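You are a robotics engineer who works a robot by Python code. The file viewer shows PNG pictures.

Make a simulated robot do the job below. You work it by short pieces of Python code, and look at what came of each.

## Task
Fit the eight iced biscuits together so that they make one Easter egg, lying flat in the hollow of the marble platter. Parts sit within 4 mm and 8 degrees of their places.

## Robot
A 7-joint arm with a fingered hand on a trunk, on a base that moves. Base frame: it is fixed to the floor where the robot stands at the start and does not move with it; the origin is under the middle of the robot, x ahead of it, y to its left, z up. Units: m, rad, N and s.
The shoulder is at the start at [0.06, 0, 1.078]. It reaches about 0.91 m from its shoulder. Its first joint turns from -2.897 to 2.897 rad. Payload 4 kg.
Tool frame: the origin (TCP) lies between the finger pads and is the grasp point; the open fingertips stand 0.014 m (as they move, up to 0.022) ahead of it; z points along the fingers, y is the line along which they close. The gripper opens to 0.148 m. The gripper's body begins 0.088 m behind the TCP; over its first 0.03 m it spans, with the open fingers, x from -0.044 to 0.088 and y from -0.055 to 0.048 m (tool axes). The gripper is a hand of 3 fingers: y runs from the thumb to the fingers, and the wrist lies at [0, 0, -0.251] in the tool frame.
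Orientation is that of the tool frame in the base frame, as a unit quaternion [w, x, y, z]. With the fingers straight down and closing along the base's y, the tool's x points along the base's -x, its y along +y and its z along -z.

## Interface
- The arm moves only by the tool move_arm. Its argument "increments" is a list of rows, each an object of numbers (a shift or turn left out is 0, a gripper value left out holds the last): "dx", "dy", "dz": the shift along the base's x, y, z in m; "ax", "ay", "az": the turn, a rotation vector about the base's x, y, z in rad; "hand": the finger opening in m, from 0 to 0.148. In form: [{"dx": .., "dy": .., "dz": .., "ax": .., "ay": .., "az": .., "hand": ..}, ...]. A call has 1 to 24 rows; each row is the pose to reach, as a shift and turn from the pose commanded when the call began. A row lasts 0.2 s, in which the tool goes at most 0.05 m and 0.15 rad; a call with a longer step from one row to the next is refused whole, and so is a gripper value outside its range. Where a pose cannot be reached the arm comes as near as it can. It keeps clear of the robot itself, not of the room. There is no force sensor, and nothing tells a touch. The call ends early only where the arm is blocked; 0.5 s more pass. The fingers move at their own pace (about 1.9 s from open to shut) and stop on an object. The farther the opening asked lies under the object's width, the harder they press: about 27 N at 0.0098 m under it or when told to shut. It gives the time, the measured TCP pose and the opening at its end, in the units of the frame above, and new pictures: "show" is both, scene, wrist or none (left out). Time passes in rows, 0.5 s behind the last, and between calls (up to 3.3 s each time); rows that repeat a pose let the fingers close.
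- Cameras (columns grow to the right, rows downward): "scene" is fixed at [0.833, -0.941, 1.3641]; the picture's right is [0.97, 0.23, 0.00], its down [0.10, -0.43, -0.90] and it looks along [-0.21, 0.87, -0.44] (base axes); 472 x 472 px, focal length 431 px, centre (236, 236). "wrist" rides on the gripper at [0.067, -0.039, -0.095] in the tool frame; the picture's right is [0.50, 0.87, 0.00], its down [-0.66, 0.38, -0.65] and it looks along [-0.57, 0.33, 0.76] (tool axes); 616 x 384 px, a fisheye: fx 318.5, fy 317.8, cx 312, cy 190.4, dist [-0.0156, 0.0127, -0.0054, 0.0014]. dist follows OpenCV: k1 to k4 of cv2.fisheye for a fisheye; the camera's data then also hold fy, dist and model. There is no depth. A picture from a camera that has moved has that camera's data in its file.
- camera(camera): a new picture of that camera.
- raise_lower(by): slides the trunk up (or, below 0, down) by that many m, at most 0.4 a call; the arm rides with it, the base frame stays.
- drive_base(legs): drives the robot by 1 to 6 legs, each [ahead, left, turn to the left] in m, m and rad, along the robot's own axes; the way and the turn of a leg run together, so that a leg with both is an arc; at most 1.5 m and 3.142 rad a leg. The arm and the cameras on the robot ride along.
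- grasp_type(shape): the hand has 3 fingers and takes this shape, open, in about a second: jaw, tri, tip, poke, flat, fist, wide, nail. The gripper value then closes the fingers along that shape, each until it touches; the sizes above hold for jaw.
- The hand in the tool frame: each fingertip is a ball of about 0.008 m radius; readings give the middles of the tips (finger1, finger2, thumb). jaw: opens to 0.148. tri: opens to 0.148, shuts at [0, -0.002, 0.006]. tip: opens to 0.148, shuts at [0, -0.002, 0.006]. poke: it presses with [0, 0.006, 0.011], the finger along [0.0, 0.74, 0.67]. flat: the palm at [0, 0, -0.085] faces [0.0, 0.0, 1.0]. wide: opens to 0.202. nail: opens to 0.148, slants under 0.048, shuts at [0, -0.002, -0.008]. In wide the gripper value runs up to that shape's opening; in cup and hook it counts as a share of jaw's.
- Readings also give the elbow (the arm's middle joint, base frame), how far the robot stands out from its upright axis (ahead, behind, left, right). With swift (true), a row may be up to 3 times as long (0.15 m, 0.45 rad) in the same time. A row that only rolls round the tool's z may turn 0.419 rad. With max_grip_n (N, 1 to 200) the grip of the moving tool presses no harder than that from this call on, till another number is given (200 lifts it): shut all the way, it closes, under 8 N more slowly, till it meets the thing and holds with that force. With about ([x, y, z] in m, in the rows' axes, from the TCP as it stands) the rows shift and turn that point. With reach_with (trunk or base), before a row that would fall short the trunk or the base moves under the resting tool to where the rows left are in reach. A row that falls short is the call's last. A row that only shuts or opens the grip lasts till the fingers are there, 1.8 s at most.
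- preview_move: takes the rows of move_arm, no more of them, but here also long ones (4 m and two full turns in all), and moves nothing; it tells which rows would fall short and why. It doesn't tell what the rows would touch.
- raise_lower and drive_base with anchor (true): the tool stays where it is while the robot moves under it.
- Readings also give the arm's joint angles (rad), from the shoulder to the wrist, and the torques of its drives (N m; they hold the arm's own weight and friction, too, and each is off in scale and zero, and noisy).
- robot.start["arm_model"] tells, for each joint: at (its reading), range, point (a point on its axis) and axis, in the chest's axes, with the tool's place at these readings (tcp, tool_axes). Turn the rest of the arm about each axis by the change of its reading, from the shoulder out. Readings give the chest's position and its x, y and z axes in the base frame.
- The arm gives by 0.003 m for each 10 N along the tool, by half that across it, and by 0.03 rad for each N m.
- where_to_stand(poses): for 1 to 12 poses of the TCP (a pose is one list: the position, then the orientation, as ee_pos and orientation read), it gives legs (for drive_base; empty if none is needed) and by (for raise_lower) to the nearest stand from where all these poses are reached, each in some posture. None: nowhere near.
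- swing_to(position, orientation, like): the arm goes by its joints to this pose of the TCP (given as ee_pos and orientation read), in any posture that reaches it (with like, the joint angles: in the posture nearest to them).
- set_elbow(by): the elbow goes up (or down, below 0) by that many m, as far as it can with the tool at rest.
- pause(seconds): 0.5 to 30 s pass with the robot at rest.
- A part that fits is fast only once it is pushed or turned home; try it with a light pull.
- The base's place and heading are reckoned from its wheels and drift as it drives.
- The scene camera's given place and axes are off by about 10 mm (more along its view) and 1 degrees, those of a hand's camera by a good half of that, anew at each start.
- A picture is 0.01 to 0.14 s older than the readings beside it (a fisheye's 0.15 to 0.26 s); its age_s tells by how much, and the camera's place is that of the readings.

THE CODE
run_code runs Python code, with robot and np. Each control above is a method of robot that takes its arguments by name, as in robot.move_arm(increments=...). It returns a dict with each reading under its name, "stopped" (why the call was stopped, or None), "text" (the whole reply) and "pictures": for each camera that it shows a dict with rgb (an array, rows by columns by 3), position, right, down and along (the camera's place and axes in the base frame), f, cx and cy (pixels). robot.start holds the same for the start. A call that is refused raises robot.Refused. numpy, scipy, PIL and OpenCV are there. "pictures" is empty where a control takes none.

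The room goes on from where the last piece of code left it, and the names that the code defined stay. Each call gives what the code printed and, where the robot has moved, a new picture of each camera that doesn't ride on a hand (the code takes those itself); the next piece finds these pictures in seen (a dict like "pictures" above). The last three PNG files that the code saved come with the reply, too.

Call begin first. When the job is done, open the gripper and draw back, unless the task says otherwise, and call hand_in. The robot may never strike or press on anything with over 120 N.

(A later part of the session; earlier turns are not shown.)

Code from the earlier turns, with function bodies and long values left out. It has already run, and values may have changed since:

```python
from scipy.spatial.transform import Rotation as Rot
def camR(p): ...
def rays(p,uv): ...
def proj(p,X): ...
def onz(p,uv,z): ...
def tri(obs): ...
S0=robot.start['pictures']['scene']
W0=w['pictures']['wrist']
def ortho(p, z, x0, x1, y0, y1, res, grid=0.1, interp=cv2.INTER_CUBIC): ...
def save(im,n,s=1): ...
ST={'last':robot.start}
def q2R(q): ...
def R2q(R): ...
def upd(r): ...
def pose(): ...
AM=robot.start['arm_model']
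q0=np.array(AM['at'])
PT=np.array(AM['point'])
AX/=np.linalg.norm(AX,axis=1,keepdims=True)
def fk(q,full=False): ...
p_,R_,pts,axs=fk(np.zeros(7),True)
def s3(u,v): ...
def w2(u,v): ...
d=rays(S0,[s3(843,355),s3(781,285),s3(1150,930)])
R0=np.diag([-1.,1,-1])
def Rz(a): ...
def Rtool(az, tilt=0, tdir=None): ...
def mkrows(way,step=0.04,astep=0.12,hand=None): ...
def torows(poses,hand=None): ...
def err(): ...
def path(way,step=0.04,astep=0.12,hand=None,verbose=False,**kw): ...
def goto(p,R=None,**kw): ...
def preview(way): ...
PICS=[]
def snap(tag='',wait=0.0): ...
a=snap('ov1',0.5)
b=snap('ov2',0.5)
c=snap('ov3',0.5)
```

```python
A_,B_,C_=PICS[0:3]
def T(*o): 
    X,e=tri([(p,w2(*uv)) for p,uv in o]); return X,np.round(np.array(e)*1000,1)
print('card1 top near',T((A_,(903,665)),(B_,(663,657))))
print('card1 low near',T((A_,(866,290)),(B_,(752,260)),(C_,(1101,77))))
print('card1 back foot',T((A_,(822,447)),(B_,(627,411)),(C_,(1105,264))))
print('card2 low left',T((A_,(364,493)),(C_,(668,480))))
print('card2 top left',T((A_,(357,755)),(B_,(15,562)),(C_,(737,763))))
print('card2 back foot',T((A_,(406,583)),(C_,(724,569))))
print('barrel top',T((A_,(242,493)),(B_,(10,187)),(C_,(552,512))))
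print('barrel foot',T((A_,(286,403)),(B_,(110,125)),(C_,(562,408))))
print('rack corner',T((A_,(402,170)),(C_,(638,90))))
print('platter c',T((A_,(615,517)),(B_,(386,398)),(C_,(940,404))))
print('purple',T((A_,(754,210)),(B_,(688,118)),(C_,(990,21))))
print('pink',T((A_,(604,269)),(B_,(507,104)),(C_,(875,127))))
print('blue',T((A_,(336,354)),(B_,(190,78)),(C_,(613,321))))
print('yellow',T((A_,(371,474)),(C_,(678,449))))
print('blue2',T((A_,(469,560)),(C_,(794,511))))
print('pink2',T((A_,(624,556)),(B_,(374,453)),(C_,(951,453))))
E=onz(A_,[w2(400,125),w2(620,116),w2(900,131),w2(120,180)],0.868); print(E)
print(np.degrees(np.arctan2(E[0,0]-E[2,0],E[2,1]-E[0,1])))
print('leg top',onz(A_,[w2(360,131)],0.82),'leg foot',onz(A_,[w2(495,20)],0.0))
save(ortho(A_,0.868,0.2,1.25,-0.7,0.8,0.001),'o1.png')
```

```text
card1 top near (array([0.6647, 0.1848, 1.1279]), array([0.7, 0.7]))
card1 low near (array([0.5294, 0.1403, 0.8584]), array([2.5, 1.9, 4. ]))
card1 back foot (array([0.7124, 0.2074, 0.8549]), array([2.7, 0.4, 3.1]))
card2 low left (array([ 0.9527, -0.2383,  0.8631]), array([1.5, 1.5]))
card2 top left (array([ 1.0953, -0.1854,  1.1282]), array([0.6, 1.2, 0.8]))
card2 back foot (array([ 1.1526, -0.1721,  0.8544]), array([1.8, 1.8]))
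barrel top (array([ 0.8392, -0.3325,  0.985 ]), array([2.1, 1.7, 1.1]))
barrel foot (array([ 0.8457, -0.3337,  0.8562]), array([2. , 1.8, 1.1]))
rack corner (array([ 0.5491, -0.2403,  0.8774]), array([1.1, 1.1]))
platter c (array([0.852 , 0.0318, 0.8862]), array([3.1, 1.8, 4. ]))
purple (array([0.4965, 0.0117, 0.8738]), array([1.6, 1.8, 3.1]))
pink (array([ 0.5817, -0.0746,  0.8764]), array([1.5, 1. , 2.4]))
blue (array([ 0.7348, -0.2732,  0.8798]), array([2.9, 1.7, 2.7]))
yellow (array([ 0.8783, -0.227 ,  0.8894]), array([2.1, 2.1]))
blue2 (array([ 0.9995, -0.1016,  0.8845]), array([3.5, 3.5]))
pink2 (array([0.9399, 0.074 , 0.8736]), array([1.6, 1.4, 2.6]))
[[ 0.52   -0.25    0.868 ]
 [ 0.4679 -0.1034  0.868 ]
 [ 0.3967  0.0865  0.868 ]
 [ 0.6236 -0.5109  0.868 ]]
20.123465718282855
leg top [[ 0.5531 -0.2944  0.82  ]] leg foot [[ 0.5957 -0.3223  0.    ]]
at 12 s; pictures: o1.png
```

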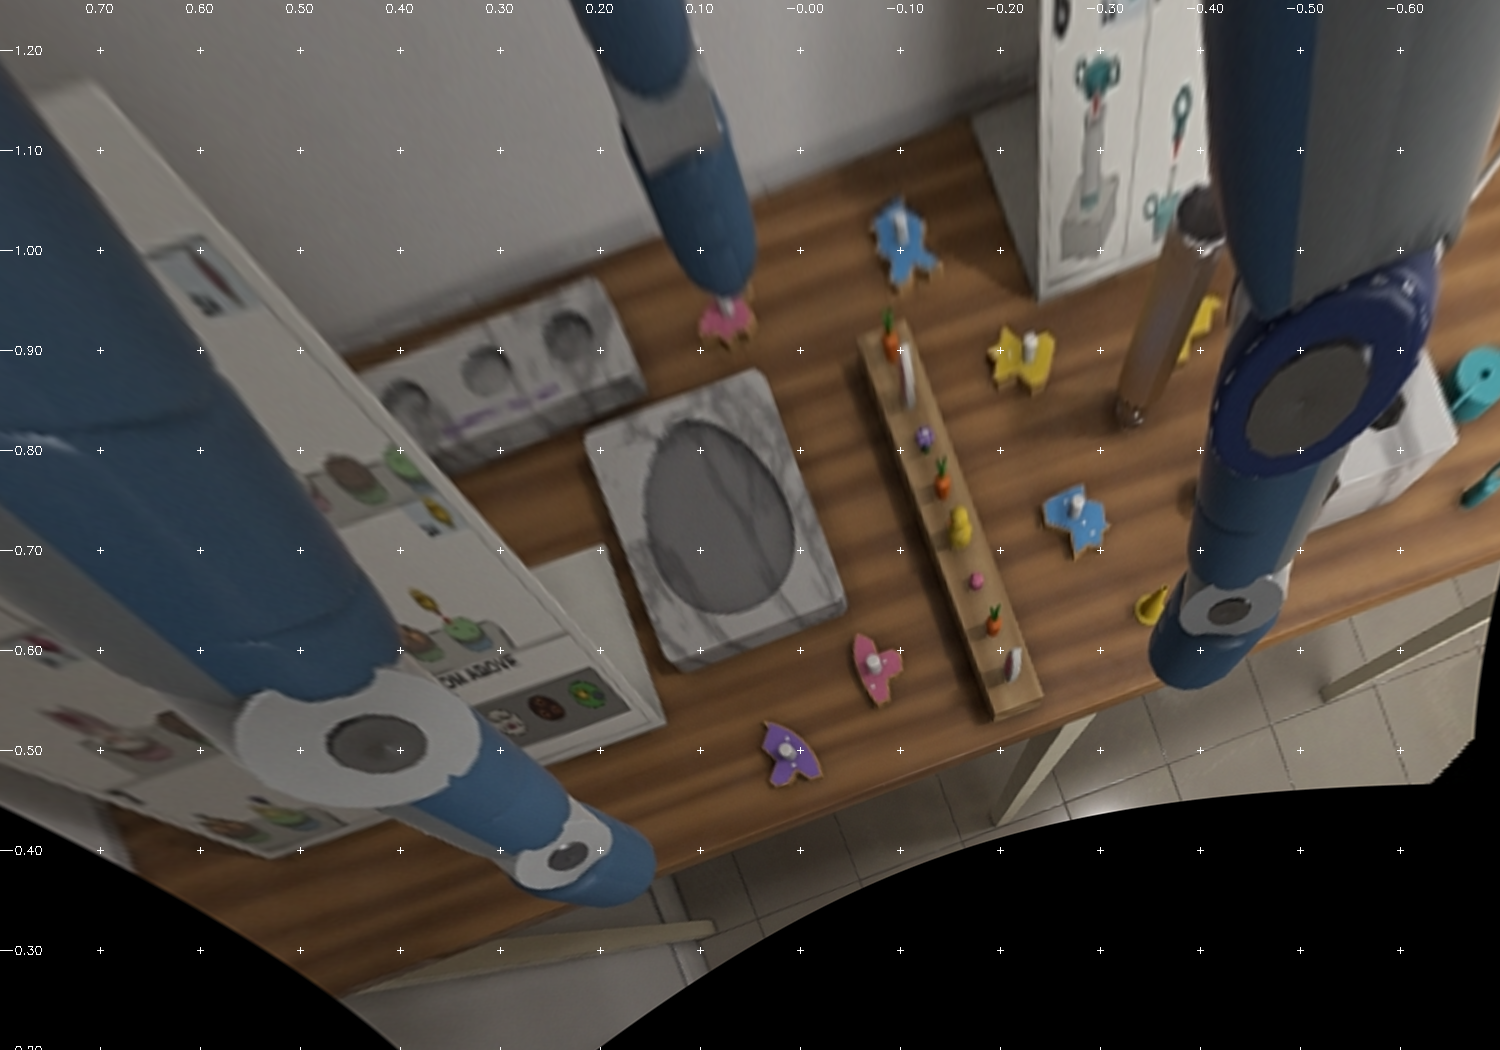

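```python
r=path([([0.40,-0.15,1.2],Rtool(-5)),([0.30,-0.05,1.15],Rtool(-60))],verbose=True); print(r['stands out'])
a=snap('shelf1',0.5)
r=path([([0.36,0.0,1.15],Rtool(-150))],verbose=True); print(r['stands out'])
b=snap('shelf2',0.5)
r=path([([0.38,-0.15,1.05],Rtool(-190))],verbose=True); print(r['stands out'])
c=snap('shelf3',0.5)
save(a['rgb'],'a.png',2);save(b['rgb'],'b.png',2);save(c['rgb'],'c.png',2)
```

```text
err [-0.4 -2.8 -1.3] [ 0.2431 -0.081  -0.1621] q [0.401, -0.353, 0.133, 2.053, 0.051, 1.438, -0.279]
[0.353, 0.285, 0.327, 0.261]
err [-0.3  2.3 -2. ] [-0.1146 -0.      0.1146] q [0.66, -0.222, 0.55, 1.913, 0.115, 1.417, 1.431]
[0.455, 0.285, 0.327, 0.261]
err [1.3 0.1 0.2] [ 0.0392  0.1076 -0.0934] q [0.831, 0.04, 0.407, 1.998, -0.019, 1.108, 1.855]
[0.489, 0.285, 0.328, 0.261]
at 21 s; pictures: scene, a.png, b.png, c.png
```

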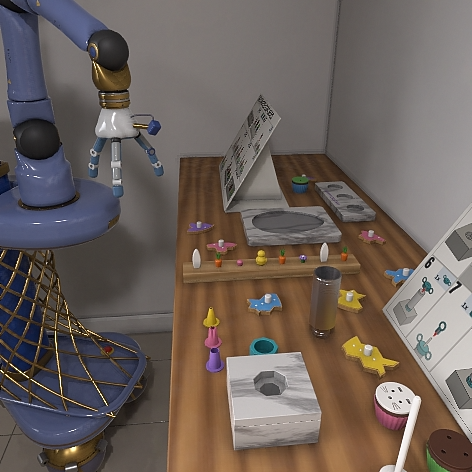

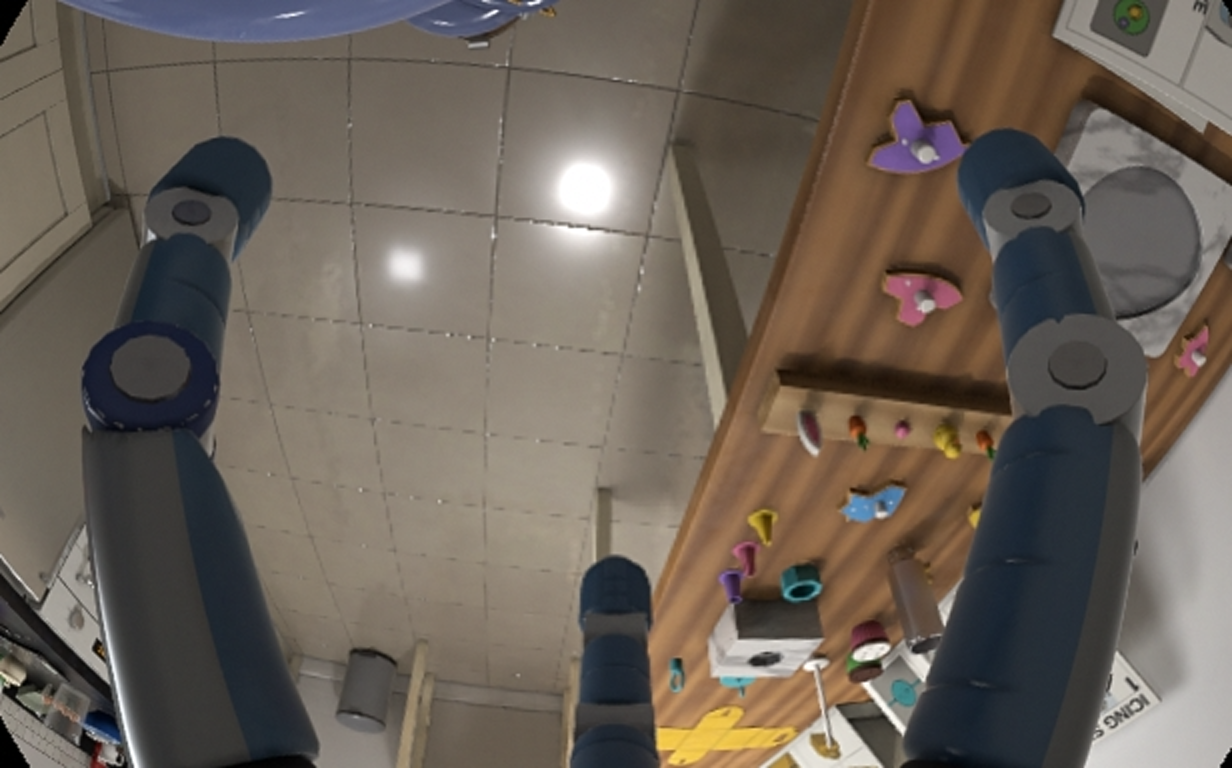

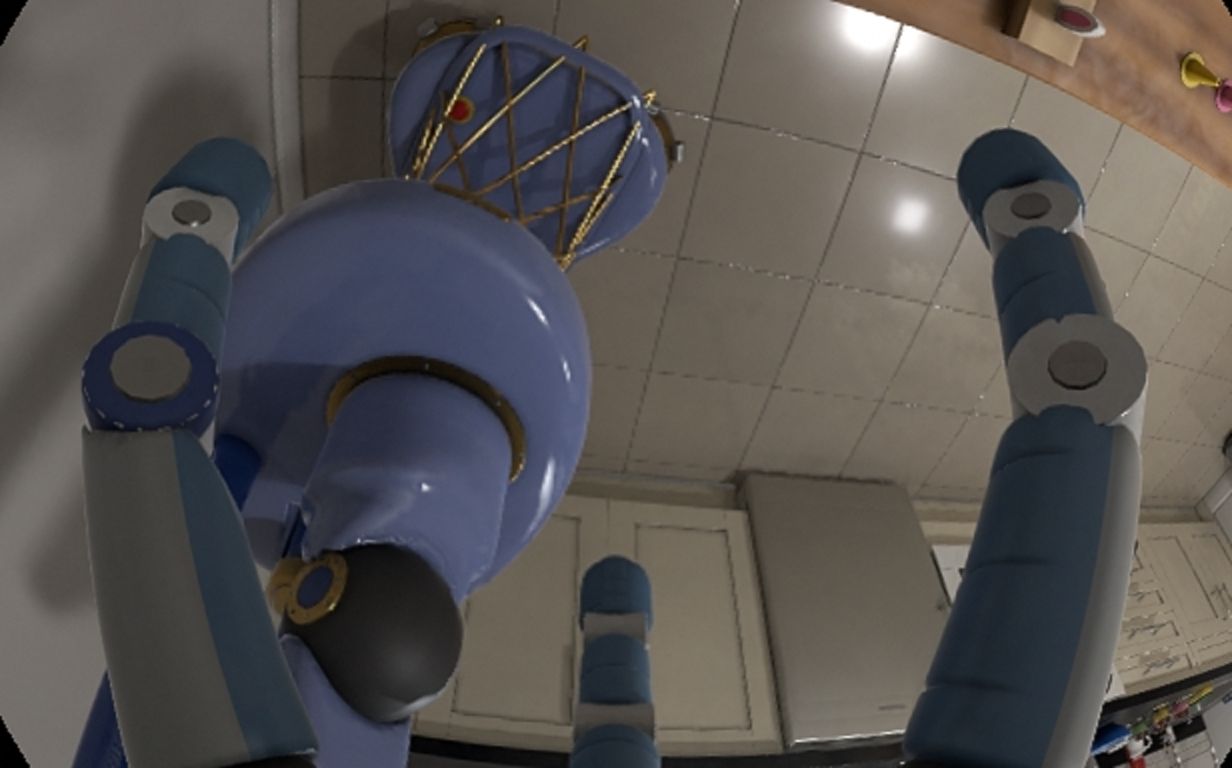

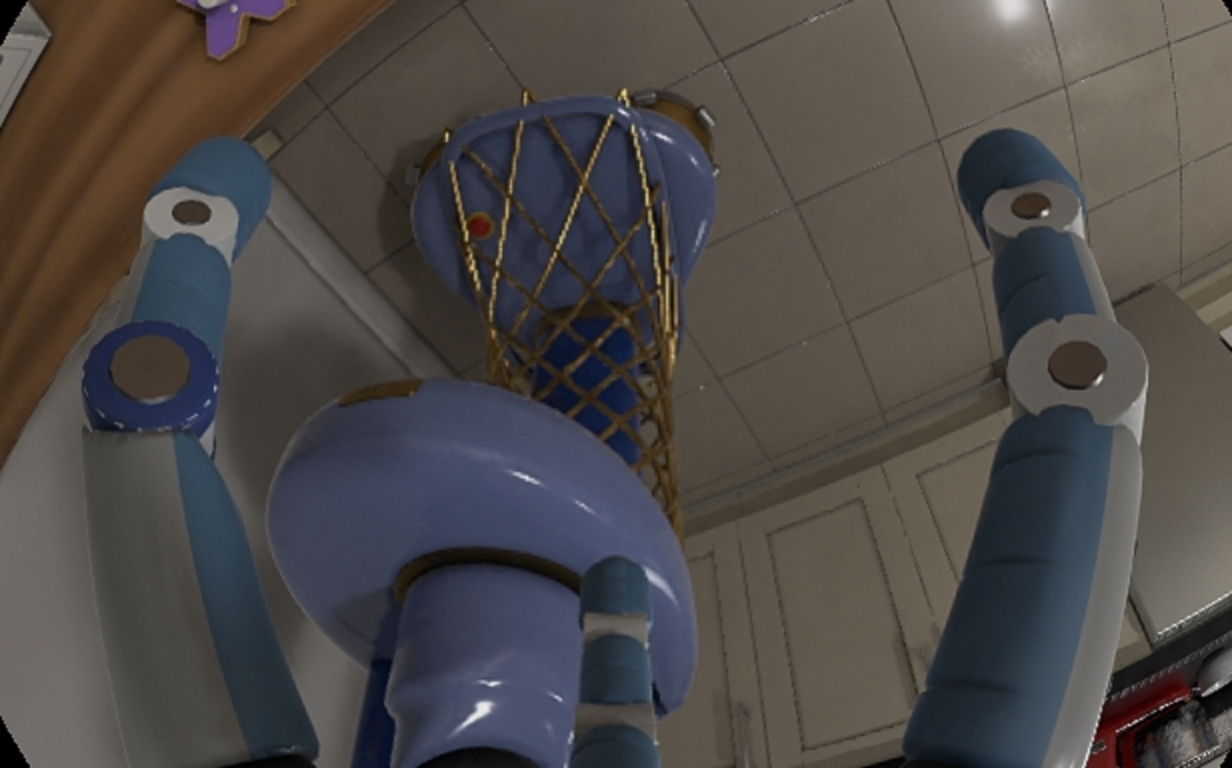

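```python
print(tri([(S0,s3(340,668)),(c,w2(380,392))]))
for z in [0.84,0.87,0.90]:
    print(z,onz(b,[w2(385,180),w2(300,205),w2(480,200),w2(560,262),w2(592,380)],z)[:,:2].tolist())
print('wires',tri([(b,w2(586,38)),(c,w2(526,90))]),tri([(b,w2(654,94)),(c,w2(625,90))]),tri([(b,w2(499,18)),(c,w2(446,131))]))
print('wheel',onz(b,[w2(682,152),w2(425,20)],0.08))
U=np.array([np.cos(np.radians(20)),np.sin(np.radians(20)),0]);V=np.array([-U[1],U[0],0])
lf=onz(a,[w2(680,146)],0)[0]; print('leg',lf,lf@U,lf@V)
lf=onz(c,[w2(268,135)],0)[0]; print('leg',lf,lf@U,lf@V)
wl=onz(b,[w2(300,20),w2(302,190)],0); print('wall',wl@U,wl@V)
```

```text
(array([0.2573, 0.0156, 0.8836]), [np.float64(0.0036459134337256025), np.float64(0.0036459134337256107)])
0.84 [[0.20379001095900323, 0.10467342429328638], [0.1553240548740441, 0.16177472217293276], [0.22023772500620575, 0.035691099563510305], [0.2019673631217804, -0.03707904848626284], [0.11315949590279362, -0.11165646908457966]]
0.87 [[0.22037087068014544, 0.09989794771366572], [0.1755003119308658, 0.15276324426692883], [0.2355984278989205, 0.03603300612408076], [0.21868343410681154, -0.031338762990249264], [0.13646368760139949, -0.10038373398928441]]
0.9 [[0.23695173040128767, 0.09512247113404507], [0.19567656898768745, 0.1437517663609249], [0.25095913079163523, 0.03637491268465121], [0.23539950509184268, -0.025598477494235702], [0.1597678793000053, -0.08911099889398919]]
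wires (array([0.2612, 0.0042, 0.2831]), [np.float64(0.0034726259823088133), np.float64(0.0034726259823087487)]) (array([ 0.2343, -0.1279,  0.2833]), [np.float64(0.0036108099475830606), np.float64(0.0036108099475831127)]) (array([0.2281, 0.1334, 0.277 ]), [np.float64(0.0026930048254095182), np.float64(0.0026930048254095)])
wheel [[ 0.116  -0.271   0.08  ]
 [ 0.124   0.2759  0.08  ]]
leg [ 0.5794 -0.3028  0.    ] 0.4408558360069601 -0.4827329602186873
leg [0.2616 0.6006 0.    ] 0.4512466991303781 0.47492640580124623
wall [ 0.1916 -0.204 ] [0.5113 0.5206]
at 21 s; pictures: none, as the robot has not moved
```

```python
r=path([([0.36,-0.05,1.13],Rtool(-150)),([0.34,0.0,1.13],Rtool(-80))],verbose=True)
r=upd(robot.raise_lower(by=0.075)); ST['cmd']=pose(); print(r['text'])
r=upd(robot.drive_base(legs=[[0,0,float(np.radians(20))],[0.11,-0.22,0]])); ST['cmd']=pose(); print(r['text'])
ST['station']=1
save(r['pictures']['scene']['rgb'],'s.png',3)
```

```text
err [-0.1  0.9  0.5] [ 0.3192 -0.0563  0.2094] q [0.49, -0.262, 0.393, 2.021, 0.106, 1.365, 0.213]
t: 25.9
ee_pos: [0.341, 0.0009, 1.2059]
orientation: [-0.001, 0.819, 0.573, 0.001]
grip_width: 0.148
shape: tip
fingertips: [[0.0704, 0.0407, 0.0055], [-0.0719, 0.0406, 0.0054], [0.0005, -0.0821, 0.0062]]
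joint angles: [0.517, -0.264, 0.412, 2.021, 0.113, 1.363, 0.209]
joint torques: [-0.06, -3.52, -0.93, -6.56, 0.02, 0.08, -0.01]
elbow: [0.0183, 0.0405, 1.4866]
trunk travel left (down, up): [-0.588, 0.002]
robot x, y, heading: [0.002, 0.0004, -0.001]
stands out: [0.416, 0.285, 0.327, 0.261]
chest position: [-0.0003, 0.0003, 1.1534]
chest axes: [[1.0, 0.0, 0.0], [0.0, 1.0, -0.0002], [0.0, 0.0002, 1.0]]
t: 28.9
ee_pos: [0.4999, -0.0563, 1.2053]
orientation: [-0.001, 0.71, 0.705, 0.001]
grip_width: 0.148
shape: tip
fingertips: [[0.0704, 0.0407, 0.0055], [-0.0719, 0.0406, 0.0054], [0.0005, -0.0821, 0.0062]]
joint angles: [0.517, -0.264, 0.415, 2.019, 0.112, 1.363, 0.211]
joint torques: [-0.12, -3.26, -0.72, -6.1, -0.09, -0.11, 0.02]
elbow: [0.1851, -0.1242, 1.4865]
trunk travel left (down, up): [-0.588, 0.002]
robot x, y, heading: [0.18, -0.1728, 0.343]
stands out: [0.416, 0.336, 0.328, 0.267]
chest position: [0.1798, -0.1712, 1.1537]
chest axes: [[0.9418, 0.3363, 0.0003], [-0.3363, 0.9418, -0.0005], [-0.0005, 0.0004, 1.0]]
at 29 s; pictures: scene, s.png
```

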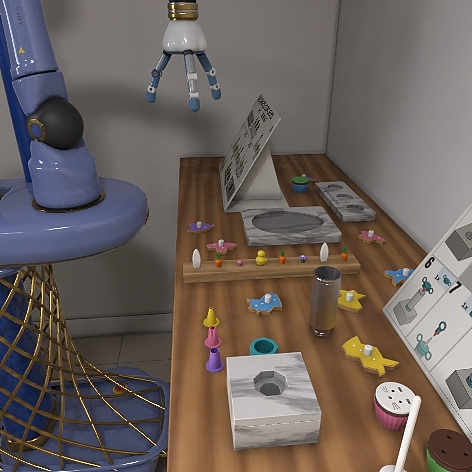

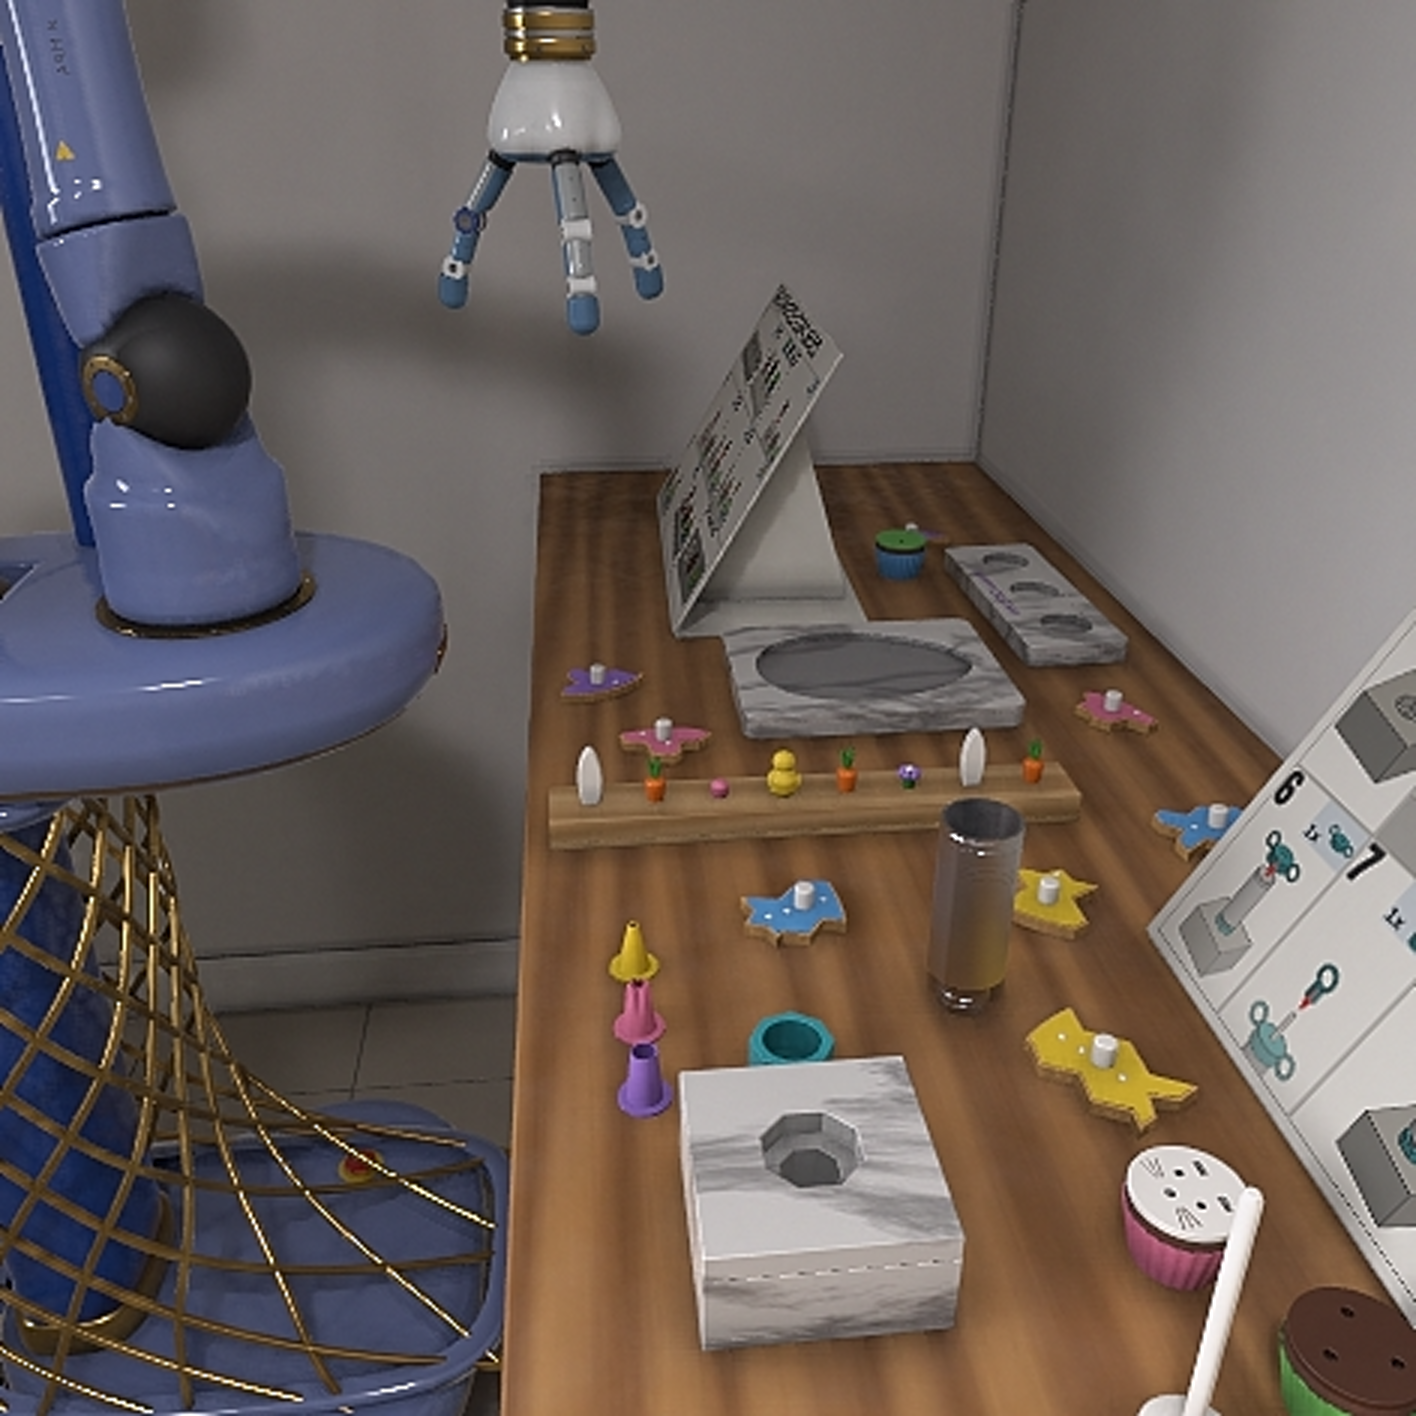

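```python
ZT=0.857
def P(u,v,z): return u*U+v*V+np.array([0,0,z])
def UV(X):
    X=np.array(X,float); return np.stack([X@U,X@V,X[...,2]],-1)
def RT(az,tilt=0,tdir=None): return Rtool(az+20,tilt,None if tdir is None else tdir+20)
def sd_box(X,lo,hi):
    d=np.maximum(np.array(lo)-X,X-np.array(hi)); return np.linalg.norm(np.maximum(d,0),axis=1)+np.minimum(d.max(1),0)
def sd_poly2(Q,poly):
    poly=np.array(poly,float); dm=np.full(len(Q),9.); ins=np.ones(len(Q),bool)
    for a,b in zip(poly,np.roll(poly,-1,0)):
        e=b-a; t=np.clip((Q-a)@e/(e@e),0,1); dm=np.minimum(dm,np.linalg.norm(Q-a-t[:,None]*e,axis=1)); ins&=(e[0]*(Q[:,1]-a[1])-e[1]*(Q[:,0]-a[0]))>0
    return np.where(ins,-dm,dm)
def sd_card(X,u0,u1,u2,v0,v1,zt=1.133):
    d1=sd_poly2(X[:,[0,2]],[(u0,ZT),(u2,ZT),(u1+0.005,zt),(u1-0.003,zt)]); d2=np.maximum(v0-X[:,1],X[:,1]-v1)
    return np.hypot(np.maximum(d1,0),np.maximum(d2,0))+np.minimum(np.maximum(d1,d2),0)
def sd_cyl(X,u,v,r,zt):
    d1=np.hypot(X[:,0]-u,X[:,1]-v)-r; d2=X[:,2]-zt
    return np.hypot(np.maximum(d1,0),np.maximum(d2,0))+np.minimum(np.maximum(d1,d2),0)
OBS={'card1':lambda X:sd_card(X,0.543,0.688,0.745,-0.056,0.38),
     'card2':lambda X:sd_card(X,0.812,0.966,1.03,-0.96,-0.547),
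     'wall':lambda X:1.02-X[:,0], 'wallL':lambda X:0.505-X[:,1],
     'barrel':lambda X:sd_cyl(X,0.677,-0.601,0.022,0.99),
     'rack':lambda X:sd_box(X,(0.43,-0.42,0),(0.83,-0.365,0.93)),
     'tray':lambda X:sd_box(X,(0.85,-0.15,0),(0.97,0.16,0.89)),
     'block':lambda X:sd_box(X,(0.49,-0.83,0),(0.63,-0.68,0.935)),
    }
def tipsfor(h):
    f=h/0.148; r=0.008+0.074*f
    return np.array([[0.866*r,0.5*r,0.006],[-0.866*r,0.5*r,0.006],[0,-r,0.006]])
def hand_spheres(h):
    S=[]
    for t in tipsfor(h):
        d=t.copy(); d[2]=0; d/=np.linalg.norm(d); b=d*0.036+np.array([0,0,-0.088])
        for s in np.linspace(0,1,7):
            S.append([*(b+(t-b)*s+d*0.012*np.sin(np.pi*s)),0.009 if s==1 else 0.012])
    for z,r in [(-0.11,0.05),(-0.14,0.045),(-0.18,0.038),(-0.215,0.042),(-0.251,0.052)]: S.append([0,0,z,r])
    S+= [[0.072,-0.042,-0.103,0.028],[0.055,-0.032,-0.125,0.02]]
    return np.array(S)
def shoulder():
    r=ST['last']; return np.array(r['chest position'])+0.06*np.array(r['chest axes'][0])
def elbow_guess(wr,sh=None):
    sh=shoulder() if sh is None else sh
    d=wr-sh; L=np.linalg.norm(d); a,b=0.3388,0.3255; x=(a*a-b*b+L*L)/(2*L); h=np.sqrt(max(a*a-x*x,0)); e=d/L
    up=np.array([0,0,1.])-e*e[2]; up/=np.linalg.norm(up); return sh+e*x+up*h,L
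def clear(p,R,h=0.148,sh=None,el=None):
    S=hand_spheres(h); X=S[:,:3]@R.T+p; rad=S[:,3]
    wr=p+R@np.array([0,0,-0.251]); e,L=elbow_guess(wr,sh)
    if el is not None: e=np.array(el)
    X=np.vstack([X]+[wr+(e-wr)*s for s in np.linspace(0.1,1,10)]); rad=np.r_[rad,np.linspace(0.045,0.06,10)]
    Q=UV(X); out={k:float((f(Q)-rad).min()) for k,f in OBS.items()}
    out['table']=float((Q[:,2]-rad).min()-ZT); out['reach']=0.66-L
    return out
def check(way,h=0.148,show=True):
    m={}
    for p,R in mkrows(way,0.015,0.08):
        for k,v in clear(p,R,h).items(): m[k]=min(m.get(k,9),v)
    if show: print({k:round(v,3) for k,v in m.items() if v<0.06})
    return m
def safe(way,h=None,margin=0.015,tmargin=0.03,**kw):
    hh=ST['last']['grip_width'] if h is None else h
    m=check(way,hh,False)
    bad={k:round(v,3) for k,v in m.items() if v<{'reach':0.004,'table':tmargin}.get(k,margin)}
    if bad: raise RuntimeError('clearance %s'%bad)
    return path(way,**kw)
def azpath(p1,az1,n=None,tilt=0,tdir=None):
    # straight line while the azimuth runs from ST['az'] to az1 without wrapping
    az0=ST['az']; p0=ST['cmd'][0]; n=n or max(1,int(np.ceil(abs(az1-az0)/60)))
    return [(p0+(np.array(p1)-p0)*i/n,RT(az0+(az1-az0)*i/n,tilt*i/n,tdir)) for i in range(1,n+1)]
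def mv(u,v,z,az=None,tilt=0,tdir=None,**kw):
    az=ST['az'] if az is None else az
    r=safe(azpath(P(u,v,z),az,tilt=tilt,tdir=tdir),**kw); ST['az']=az; return r
ST['az']=-80.3
print(UV(shoulder()),UV(pose()[0]))
ims=[]
for (u,v,z,az) in [(0.52,-0.22,1.10,-20),(0.55,-0.22,1.02,0),(0.56,-0.20,1.0,50),(0.50,-0.20,0.98,90),(0.50,-0.24,0.98,-50),(0.50,-0.24,0.98,-100)]:
    r=mv(u,v,z,az,verbose=True); ims.append(snap('cal',0.6)['rgb'])
def sheet(ims,n,cols=2,s=1):
    ims=list(ims)
    while len(ims)%cols: ims.append(ims[0]*0)
    save(np.vstack([np.hstack(ims[i:i+cols]) for i in range(0,len(ims),cols)]),n,s)
sheet(ims,'a.png')
```

```text
[ 0.1704 -0.2227  1.1537] [ 0.4505 -0.2239  1.2053]
err [ 0.6154  0.0819 -1.7   ] [-0.1916  0.1699 -0.1285] q [0.386, 0.065, 0.419, 2.058, -0.033, 1.03, -0.653]
err [1.2246 0.0213 0.2   ] [-0.3325  0.1441 -0.2125] q [0.361, 0.286, 0.431, 2.07, -0.166, 0.82, -0.883]
err [ 2.2681 -0.9928 -0.7   ] [-0.1077 -0.0392  0.1327] q [0.438, 0.38, 0.586, 2.056, -0.297, 0.787, -1.599]
err [ 1.1497 -0.2715  0.4   ] [-0.2634 -0.221   0.3448] q [0.648, 0.316, 0.803, 2.286, -0.379, 0.665, -2.196]
err [ 1.1689 -1.5838  0.4   ] [ 0.0419 -0.1565 -0.0015] q [0.29, 0.237, 0.262, 2.292, -0.103, 0.621, -0.133]
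err [ 1.7689 -0.8838 -0.2   ] [ 0.      0.     -0.1098] q [0.138, 0.234, 0.096, 2.285, -0.04, 0.623, 0.682]
at 47 s; pictures: scene, a.png
```

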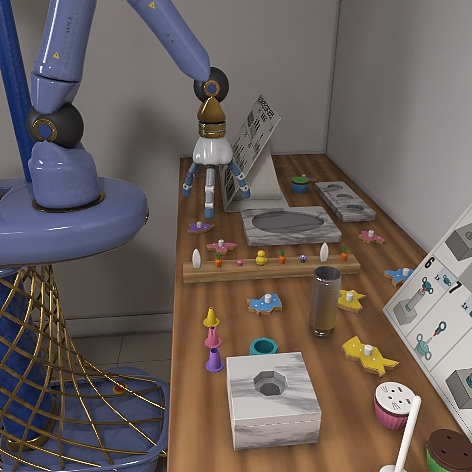

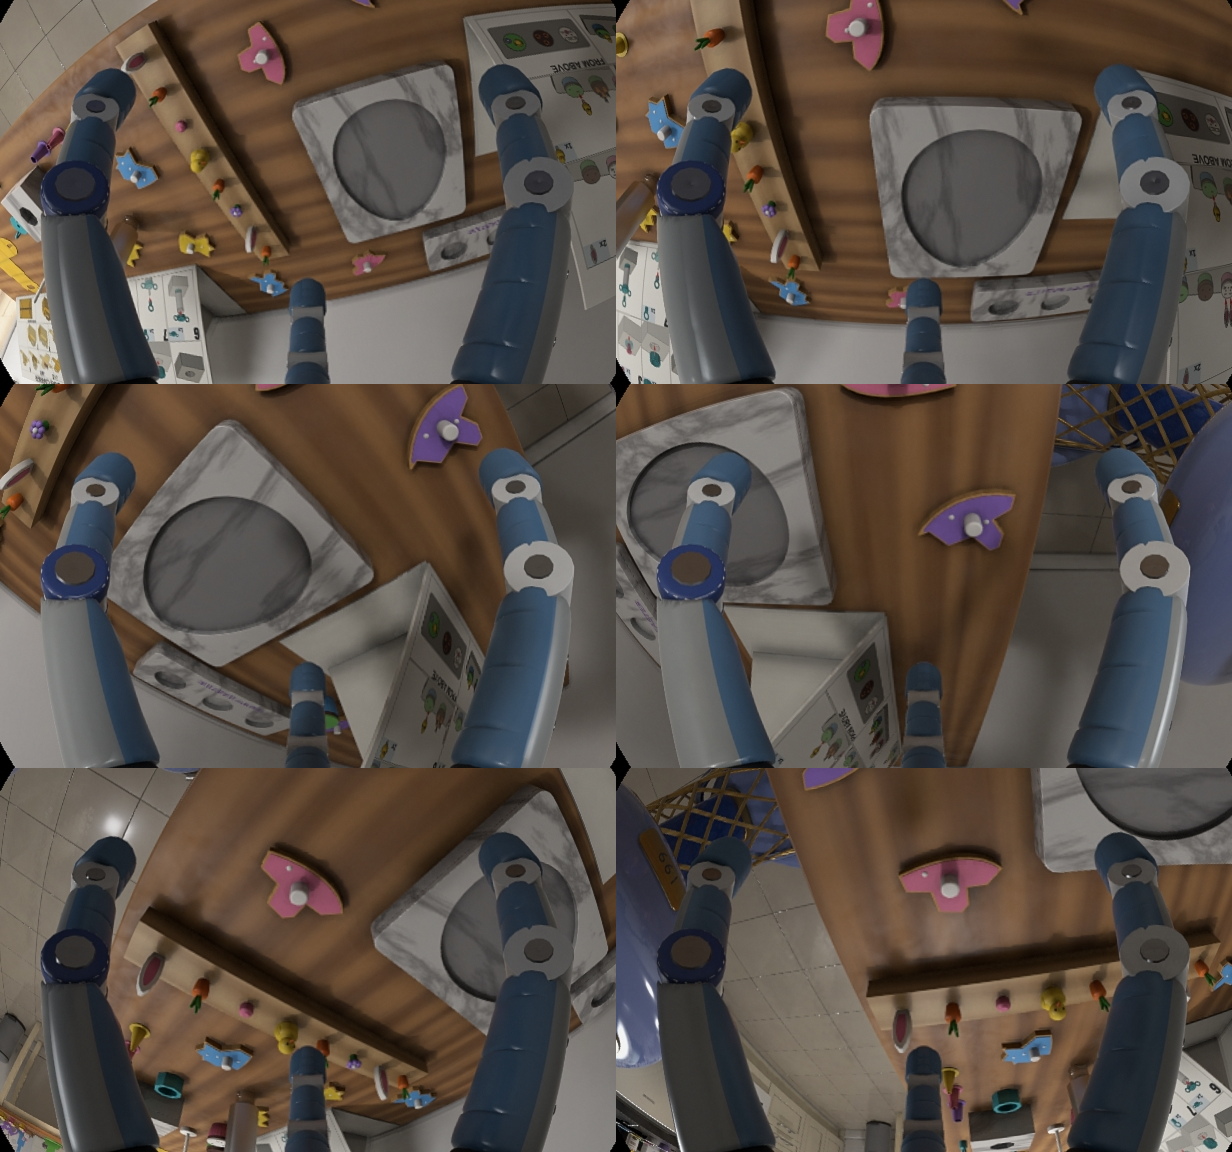

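```python
_snap0=snap
def snap(tag='',wait=0.6):
    p=_snap0(tag,wait); p['cmd']=(ST['cmd'][0].copy(),ST['cmd'][1].copy()); p['chest']=(ST['last']['chest position'],ST['last']['chest axes']); return p
def view(u,v,z,az,tag,off=0.01,**kw):
    a=np.radians(az); mv(u+off*np.cos(a),v+off*np.sin(a),z,az,**kw); return snap(tag)
ims=[]
for az in [-150,-210,-120,-60,0,60]:
    try: ims.append(view(0.522,-0.265,0.955,az,'pink',off=0.0)['rgb'])
    except RuntimeError as e: print(az,e)
    print(az,*err(),ST['last']['joint angles'])
sheet(ims,'a.png')
ims=[]
for az in [90,30,-30,-90,-140]:
    try: ims.append(view(0.47,-0.16,0.955,az,'purple',off=0.005)['rgb'])
    except RuntimeError as e: print(az,e)
    print(az,*err(),ST['last']['joint angles'])
sheet(ims,'b.png')
```

```text
-150 [ 1.2451 -0.716  -0.8   ] [0.2057 0.1526 0.1487] [0.028, 0.349, -0.098, 2.218, 0.066, 0.578, 1.384]
-210 [ 1.0451 -0.716  -0.7   ] [0.0392 0.1077 0.1219] [-0.157, 0.361, -0.305, 2.22, 0.194, 0.586, 2.318]
-120 [ 1.0451 -0.816  -0.8   ] [0.     0.     0.0546] [0.143, 0.347, 0.033, 2.22, -0.021, 0.574, 0.946]
-60 [ 1.2451 -0.316  -0.6   ] [-0.0657 -0.0938  0.1098] [0.342, 0.358, 0.258, 2.218, -0.168, 0.583, 0.035]
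0 [ 1.3451 -0.916  -1.4   ] [-0.2483 -0.2084  0.0158] [0.586, 0.394, 0.538, 2.222, -0.36, 0.604, -0.836]
60 [ 1.1451 -0.516  -0.2   ] [-0.0484  0.1039  0.0546] [0.792, 0.461, 0.782, 2.218, -0.536, 0.66, -1.726]
90 [0.5313 0.1029 1.2   ] [0.     0.     0.0219] [0.644, 0.396, 0.967, 2.384, -0.59, 0.607, -1.838]
30 [ 2.3073 -0.8289  0.1   ] [ 0.2455 -0.073   0.0359] [0.421, 0.321, 0.693, 2.372, -0.394, 0.55, -0.99]
-30 [1.9972 0.8696 0.4   ] [0.1861 0.1762 0.1219] [0.211, 0.278, 0.442, 2.374, -0.227, 0.527, -0.117]
-90 [ 1.3111 -1.0002 -0.3   ] [ 0.3228 -0.0282  0.0219] [0.002, 0.25, 0.206, 2.389, -0.094, 0.508, 0.794]
-140 [1.5212 0.2315 1.2   ] [ 0.2807 -0.1621  0.3796] [-0.183, 0.234, 0.021, 2.405, -0.002, 0.497, 1.59]
at 78 s; pictures: scene, a.png, b.png
```

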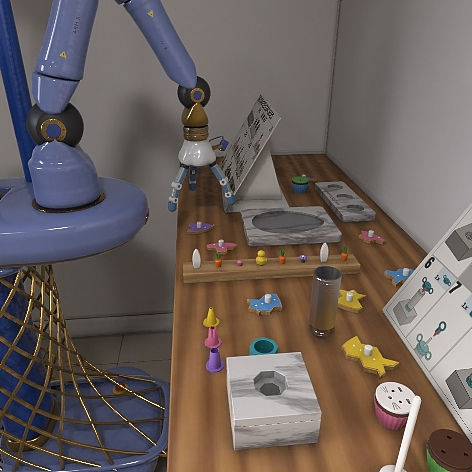

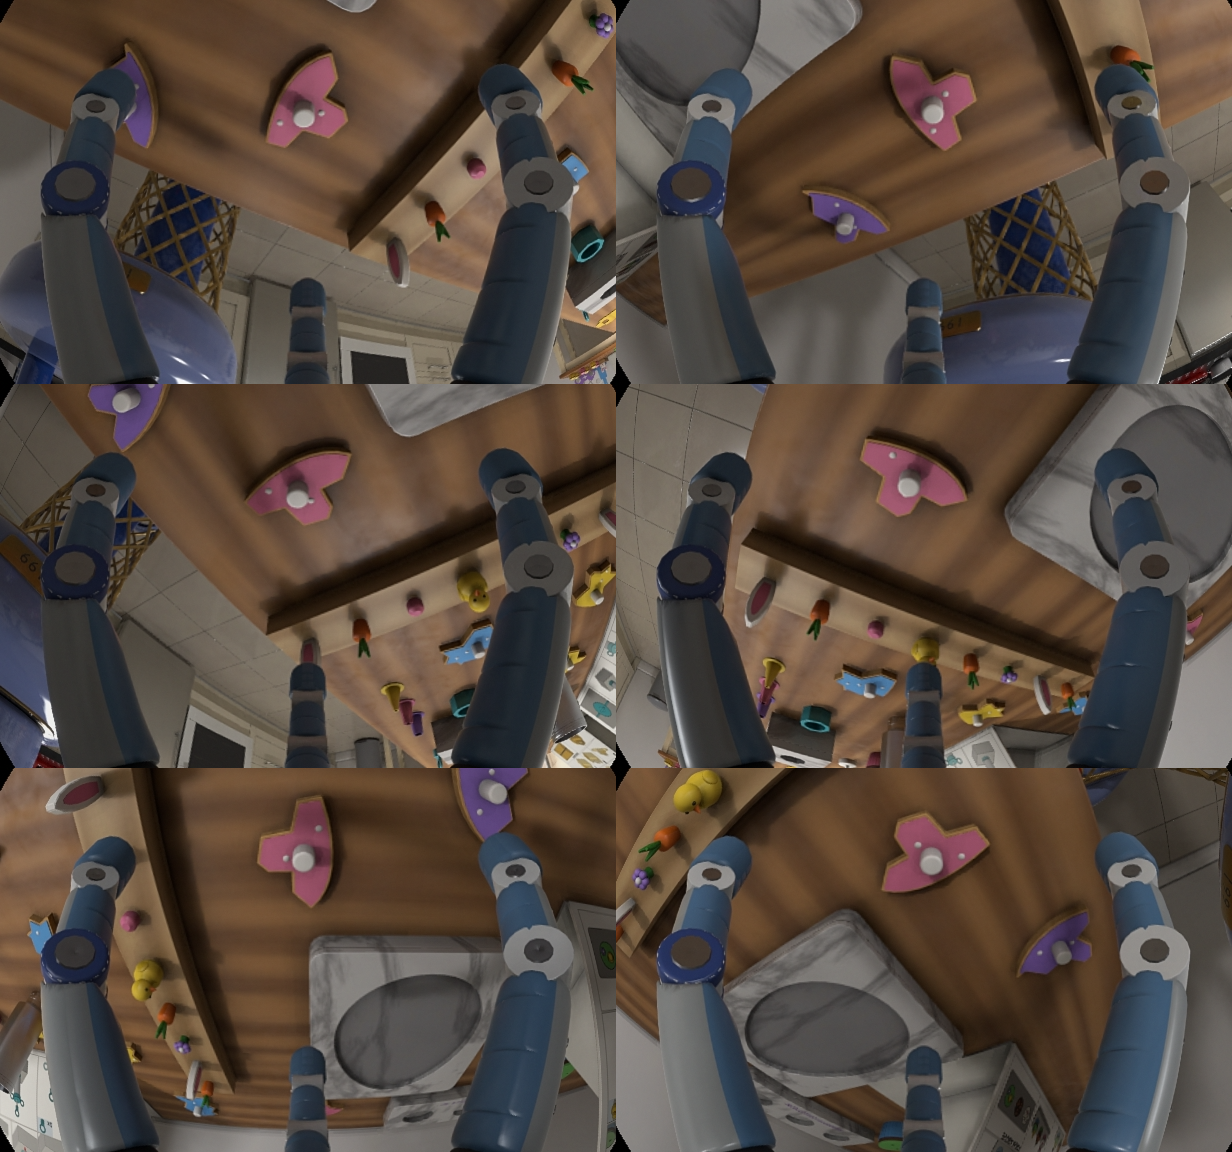

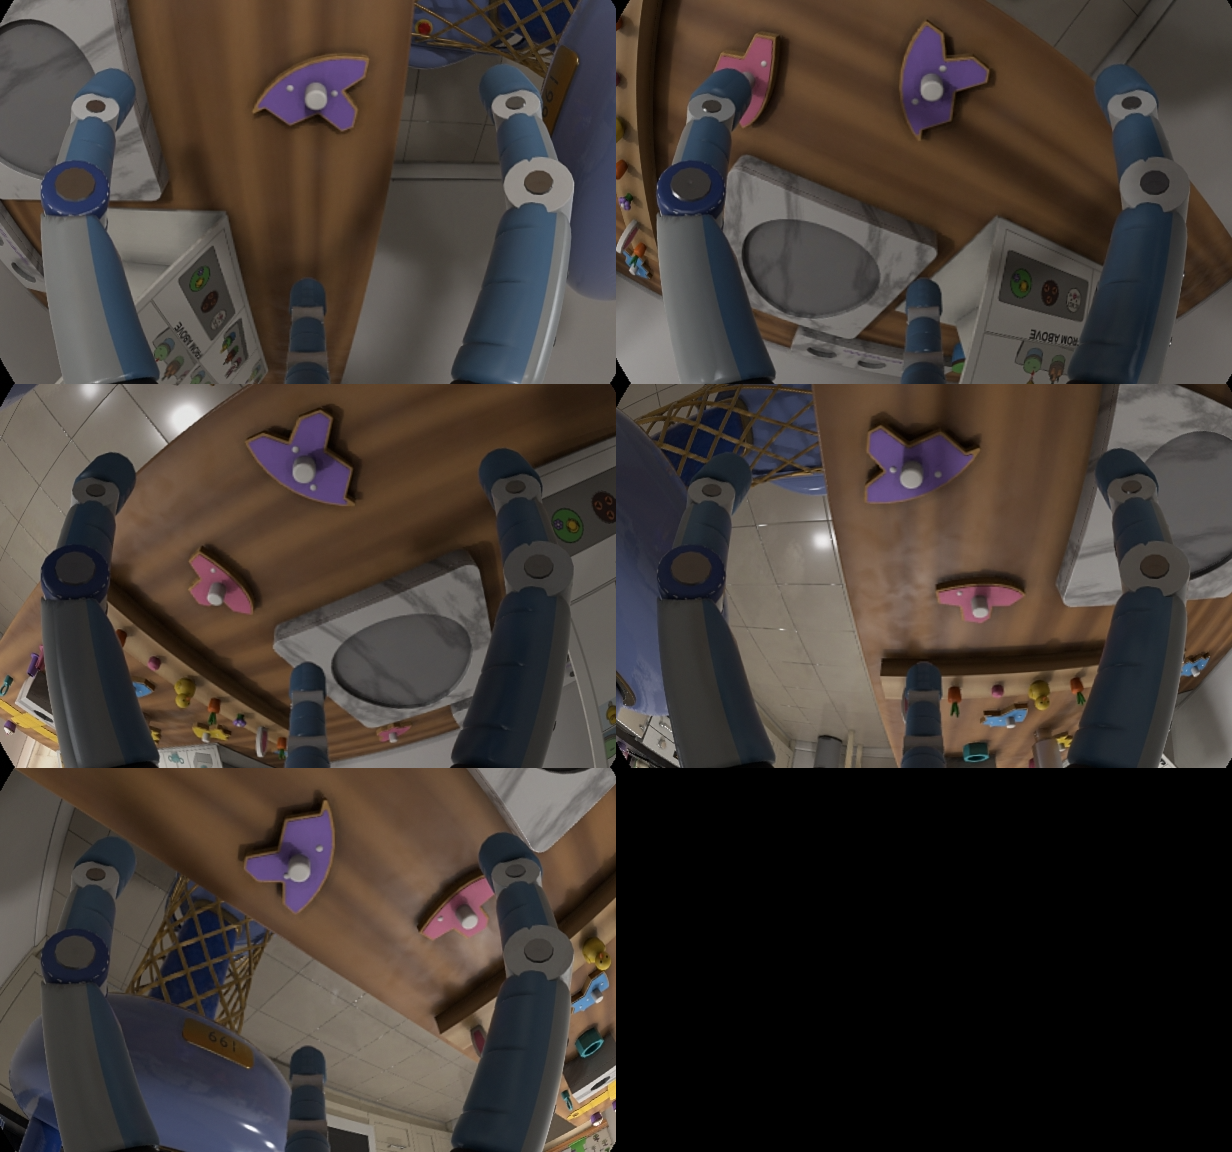

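```python
from scipy.optimize import least_squares
from scipy import ndimage as ndi
print([(p['id'],p['tag']) for p in PICS])
# nominal mount
ms=[];Rs=[]
for p in PICS:
    ms.append(p['Rt'].T@(p['nom']['position']-p['tcp'])); Rs.append(p['Rt'].T@np.stack([p['nom'][k] for k in ['right','down','along']],1))
M0=np.mean(ms,0); RM0=Rot.from_matrix(np.array(Rs)).mean().as_matrix(); print(M0,np.std(ms,0)*1000,RM0,sep='\n')
CAL=np.zeros(6)
def toolpose(p,src='read'):
    if src=='cmd' and 'cmd' in p: return p['cmd']
    Rc=np.stack([p['nom'][k] for k in ['right','down','along']],1); Rc=Rot.from_matrix(Rc).as_matrix()
    Rt=Rc@RM0.T; return p['nom']['position']-Rt@M0,Rt
def cam(p,cal=None,src='read',d=None):
    cal=CAL if cal is None else cal
    t,Rt=toolpose(p,src)
    if d is None: d=p.get('d')
    if d is not None: t=t+d[:3]; Rt=Rot.from_rotvec(d[3:]).as_matrix()@Rt
    Rc=Rt@Rot.from_rotvec(cal[3:]).as_matrix()@RM0
    q=dict(p); q['position']=t+Rt@(M0+cal[:3]); q['right'],q['down'],q['along']=Rc.T; return q
obs={'kpink':{12:(304,118),13:(316,111),14:(296,113),15:(293,103),16:(302,93),17:(316,97),6:(262,58),7:(245,29),10:(299,130),11:(335,123),20:(215,213),21:(365,226),22:(467,149)},
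'kpurple':{18:(316,99),19:(315,89),20:(303,88),21:(295,93),22:(298,104),8:(450,48),9:(357,144),13:(229,228),14:(123,19),16:(492,25),17:(447,188)},
'ball':{12:(476,168),14:(415,222),15:(259,246),16:(129,153),20:(155,279),21:(381,307),6:(181,127),10:(246,241),11:(387,236)}}
def BA(obs,src,cal0=None,perpic=None):
    names=list(obs); X0=[tri([(cam(PICS[i],src=src),uv) for i,uv in obs[n].items()])[0] for n in names]
    ids=sorted({i for n in names for i in obs[n]})
    def f(x):
        cal=x[:6]; X=x[6:6+3*len(names)].reshape(-1,3); D=x[6+3*len(names):].reshape(-1,6)
        C={i:cam(PICS[i],cal,src,D[k] if perpic else np.zeros(6)) for k,i in enumerate(ids)}
        r=[proj(C[i],X[j])-uv for j,n in enumerate(names) for i,uv in obs[n].items()]
        r=np.concatenate(r)/0.5
        r=np.r_[r,cal[:3]/0.006,cal[3:]/0.012]
        if perpic: r=np.r_[r,(D/np.array([perpic[0]]*3+[perpic[1]]*3)).ravel()]
        return r
    x0=np.r_[CAL,np.ravel(X0),np.zeros(6*len(ids) if perpic else 0)]
    s=least_squares(f,x0,loss='soft_l1',x_scale=0.001)
    n=sum(len(obs[k]) for k in names); rr=s.fun[:2*n]*0.5
    cov=np.linalg.inv(s.jac.T@s.jac)
    print(src,'rms px',rr.std(),'cal',s.x[:3]*1000,np.degrees(s.x[3:6]),'sd',np.sqrt(np.diag(cov))[:3]*1000,np.degrees(np.sqrt(np.diag(cov))[3:6]))
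    return s.x[:6],dict(zip(names,s.x[6:6+3*len(names)].reshape(-1,3))),dict(zip(ids,s.x[6+3*len(names):].reshape(-1,6))),rr
for src in ['read','cmd']:
    c_,X_,D_,rr=BA(obs,src); print({k:UV(v) for k,v in X_.items()})
```

```text
[(0, 'ov1'), (1, 'ov2'), (2, 'ov3'), (3, 'shelf1'), (4, 'shelf2'), (5, 'shelf3'), (6, 'cal'), (7, 'cal'), (8, 'cal'), (9, 'cal'), (10, 'cal'), (11, 'cal'), (12, 'pink'), (13, 'pink'), (14, 'pink'), (15, 'pink'), (16, 'pink'), (17, 'pink'), (18, 'purple'), (19, 'purple'), (20, 'purple'), (21, 'purple'), (22, 'purple')]
[ 0.0677 -0.0389 -0.0941]
[0.7247 0.7891 0.9173]
[[ 0.5001 -0.6552 -0.5662]
 [ 0.866   0.3782  0.3273]
 [-0.0003 -0.654   0.7565]]
read rms px 1.4567926086068297 cal [ 1.6093  2.0623 -2.3917] [0.0692 0.7859 0.3321] sd [0.5493 0.5267 6.5956] [0.14   0.1471 0.1503]
{'kpink': array([ 0.5154, -0.2676,  0.8812]), 'kpurple': array([ 0.4648, -0.1586,  0.88  ]), 'ball': array([ 0.5474, -0.3866,  0.8885])}
cmd rms px 1.081449086814189 cal [ 0.8226  2.1758 -0.4232] [0.1914 0.9469 0.0813] sd [0.4684 0.4869 6.0092] [0.1186 0.1289 0.128 ]
{'kpink': array([ 0.5148, -0.2673,  0.8788]), 'kpurple': array([ 0.4639, -0.1585,  0.879 ]), 'ball': array([ 0.547 , -0.3858,  0.8866])}
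at 78 s; pictures: none, as the robot has not moved
```

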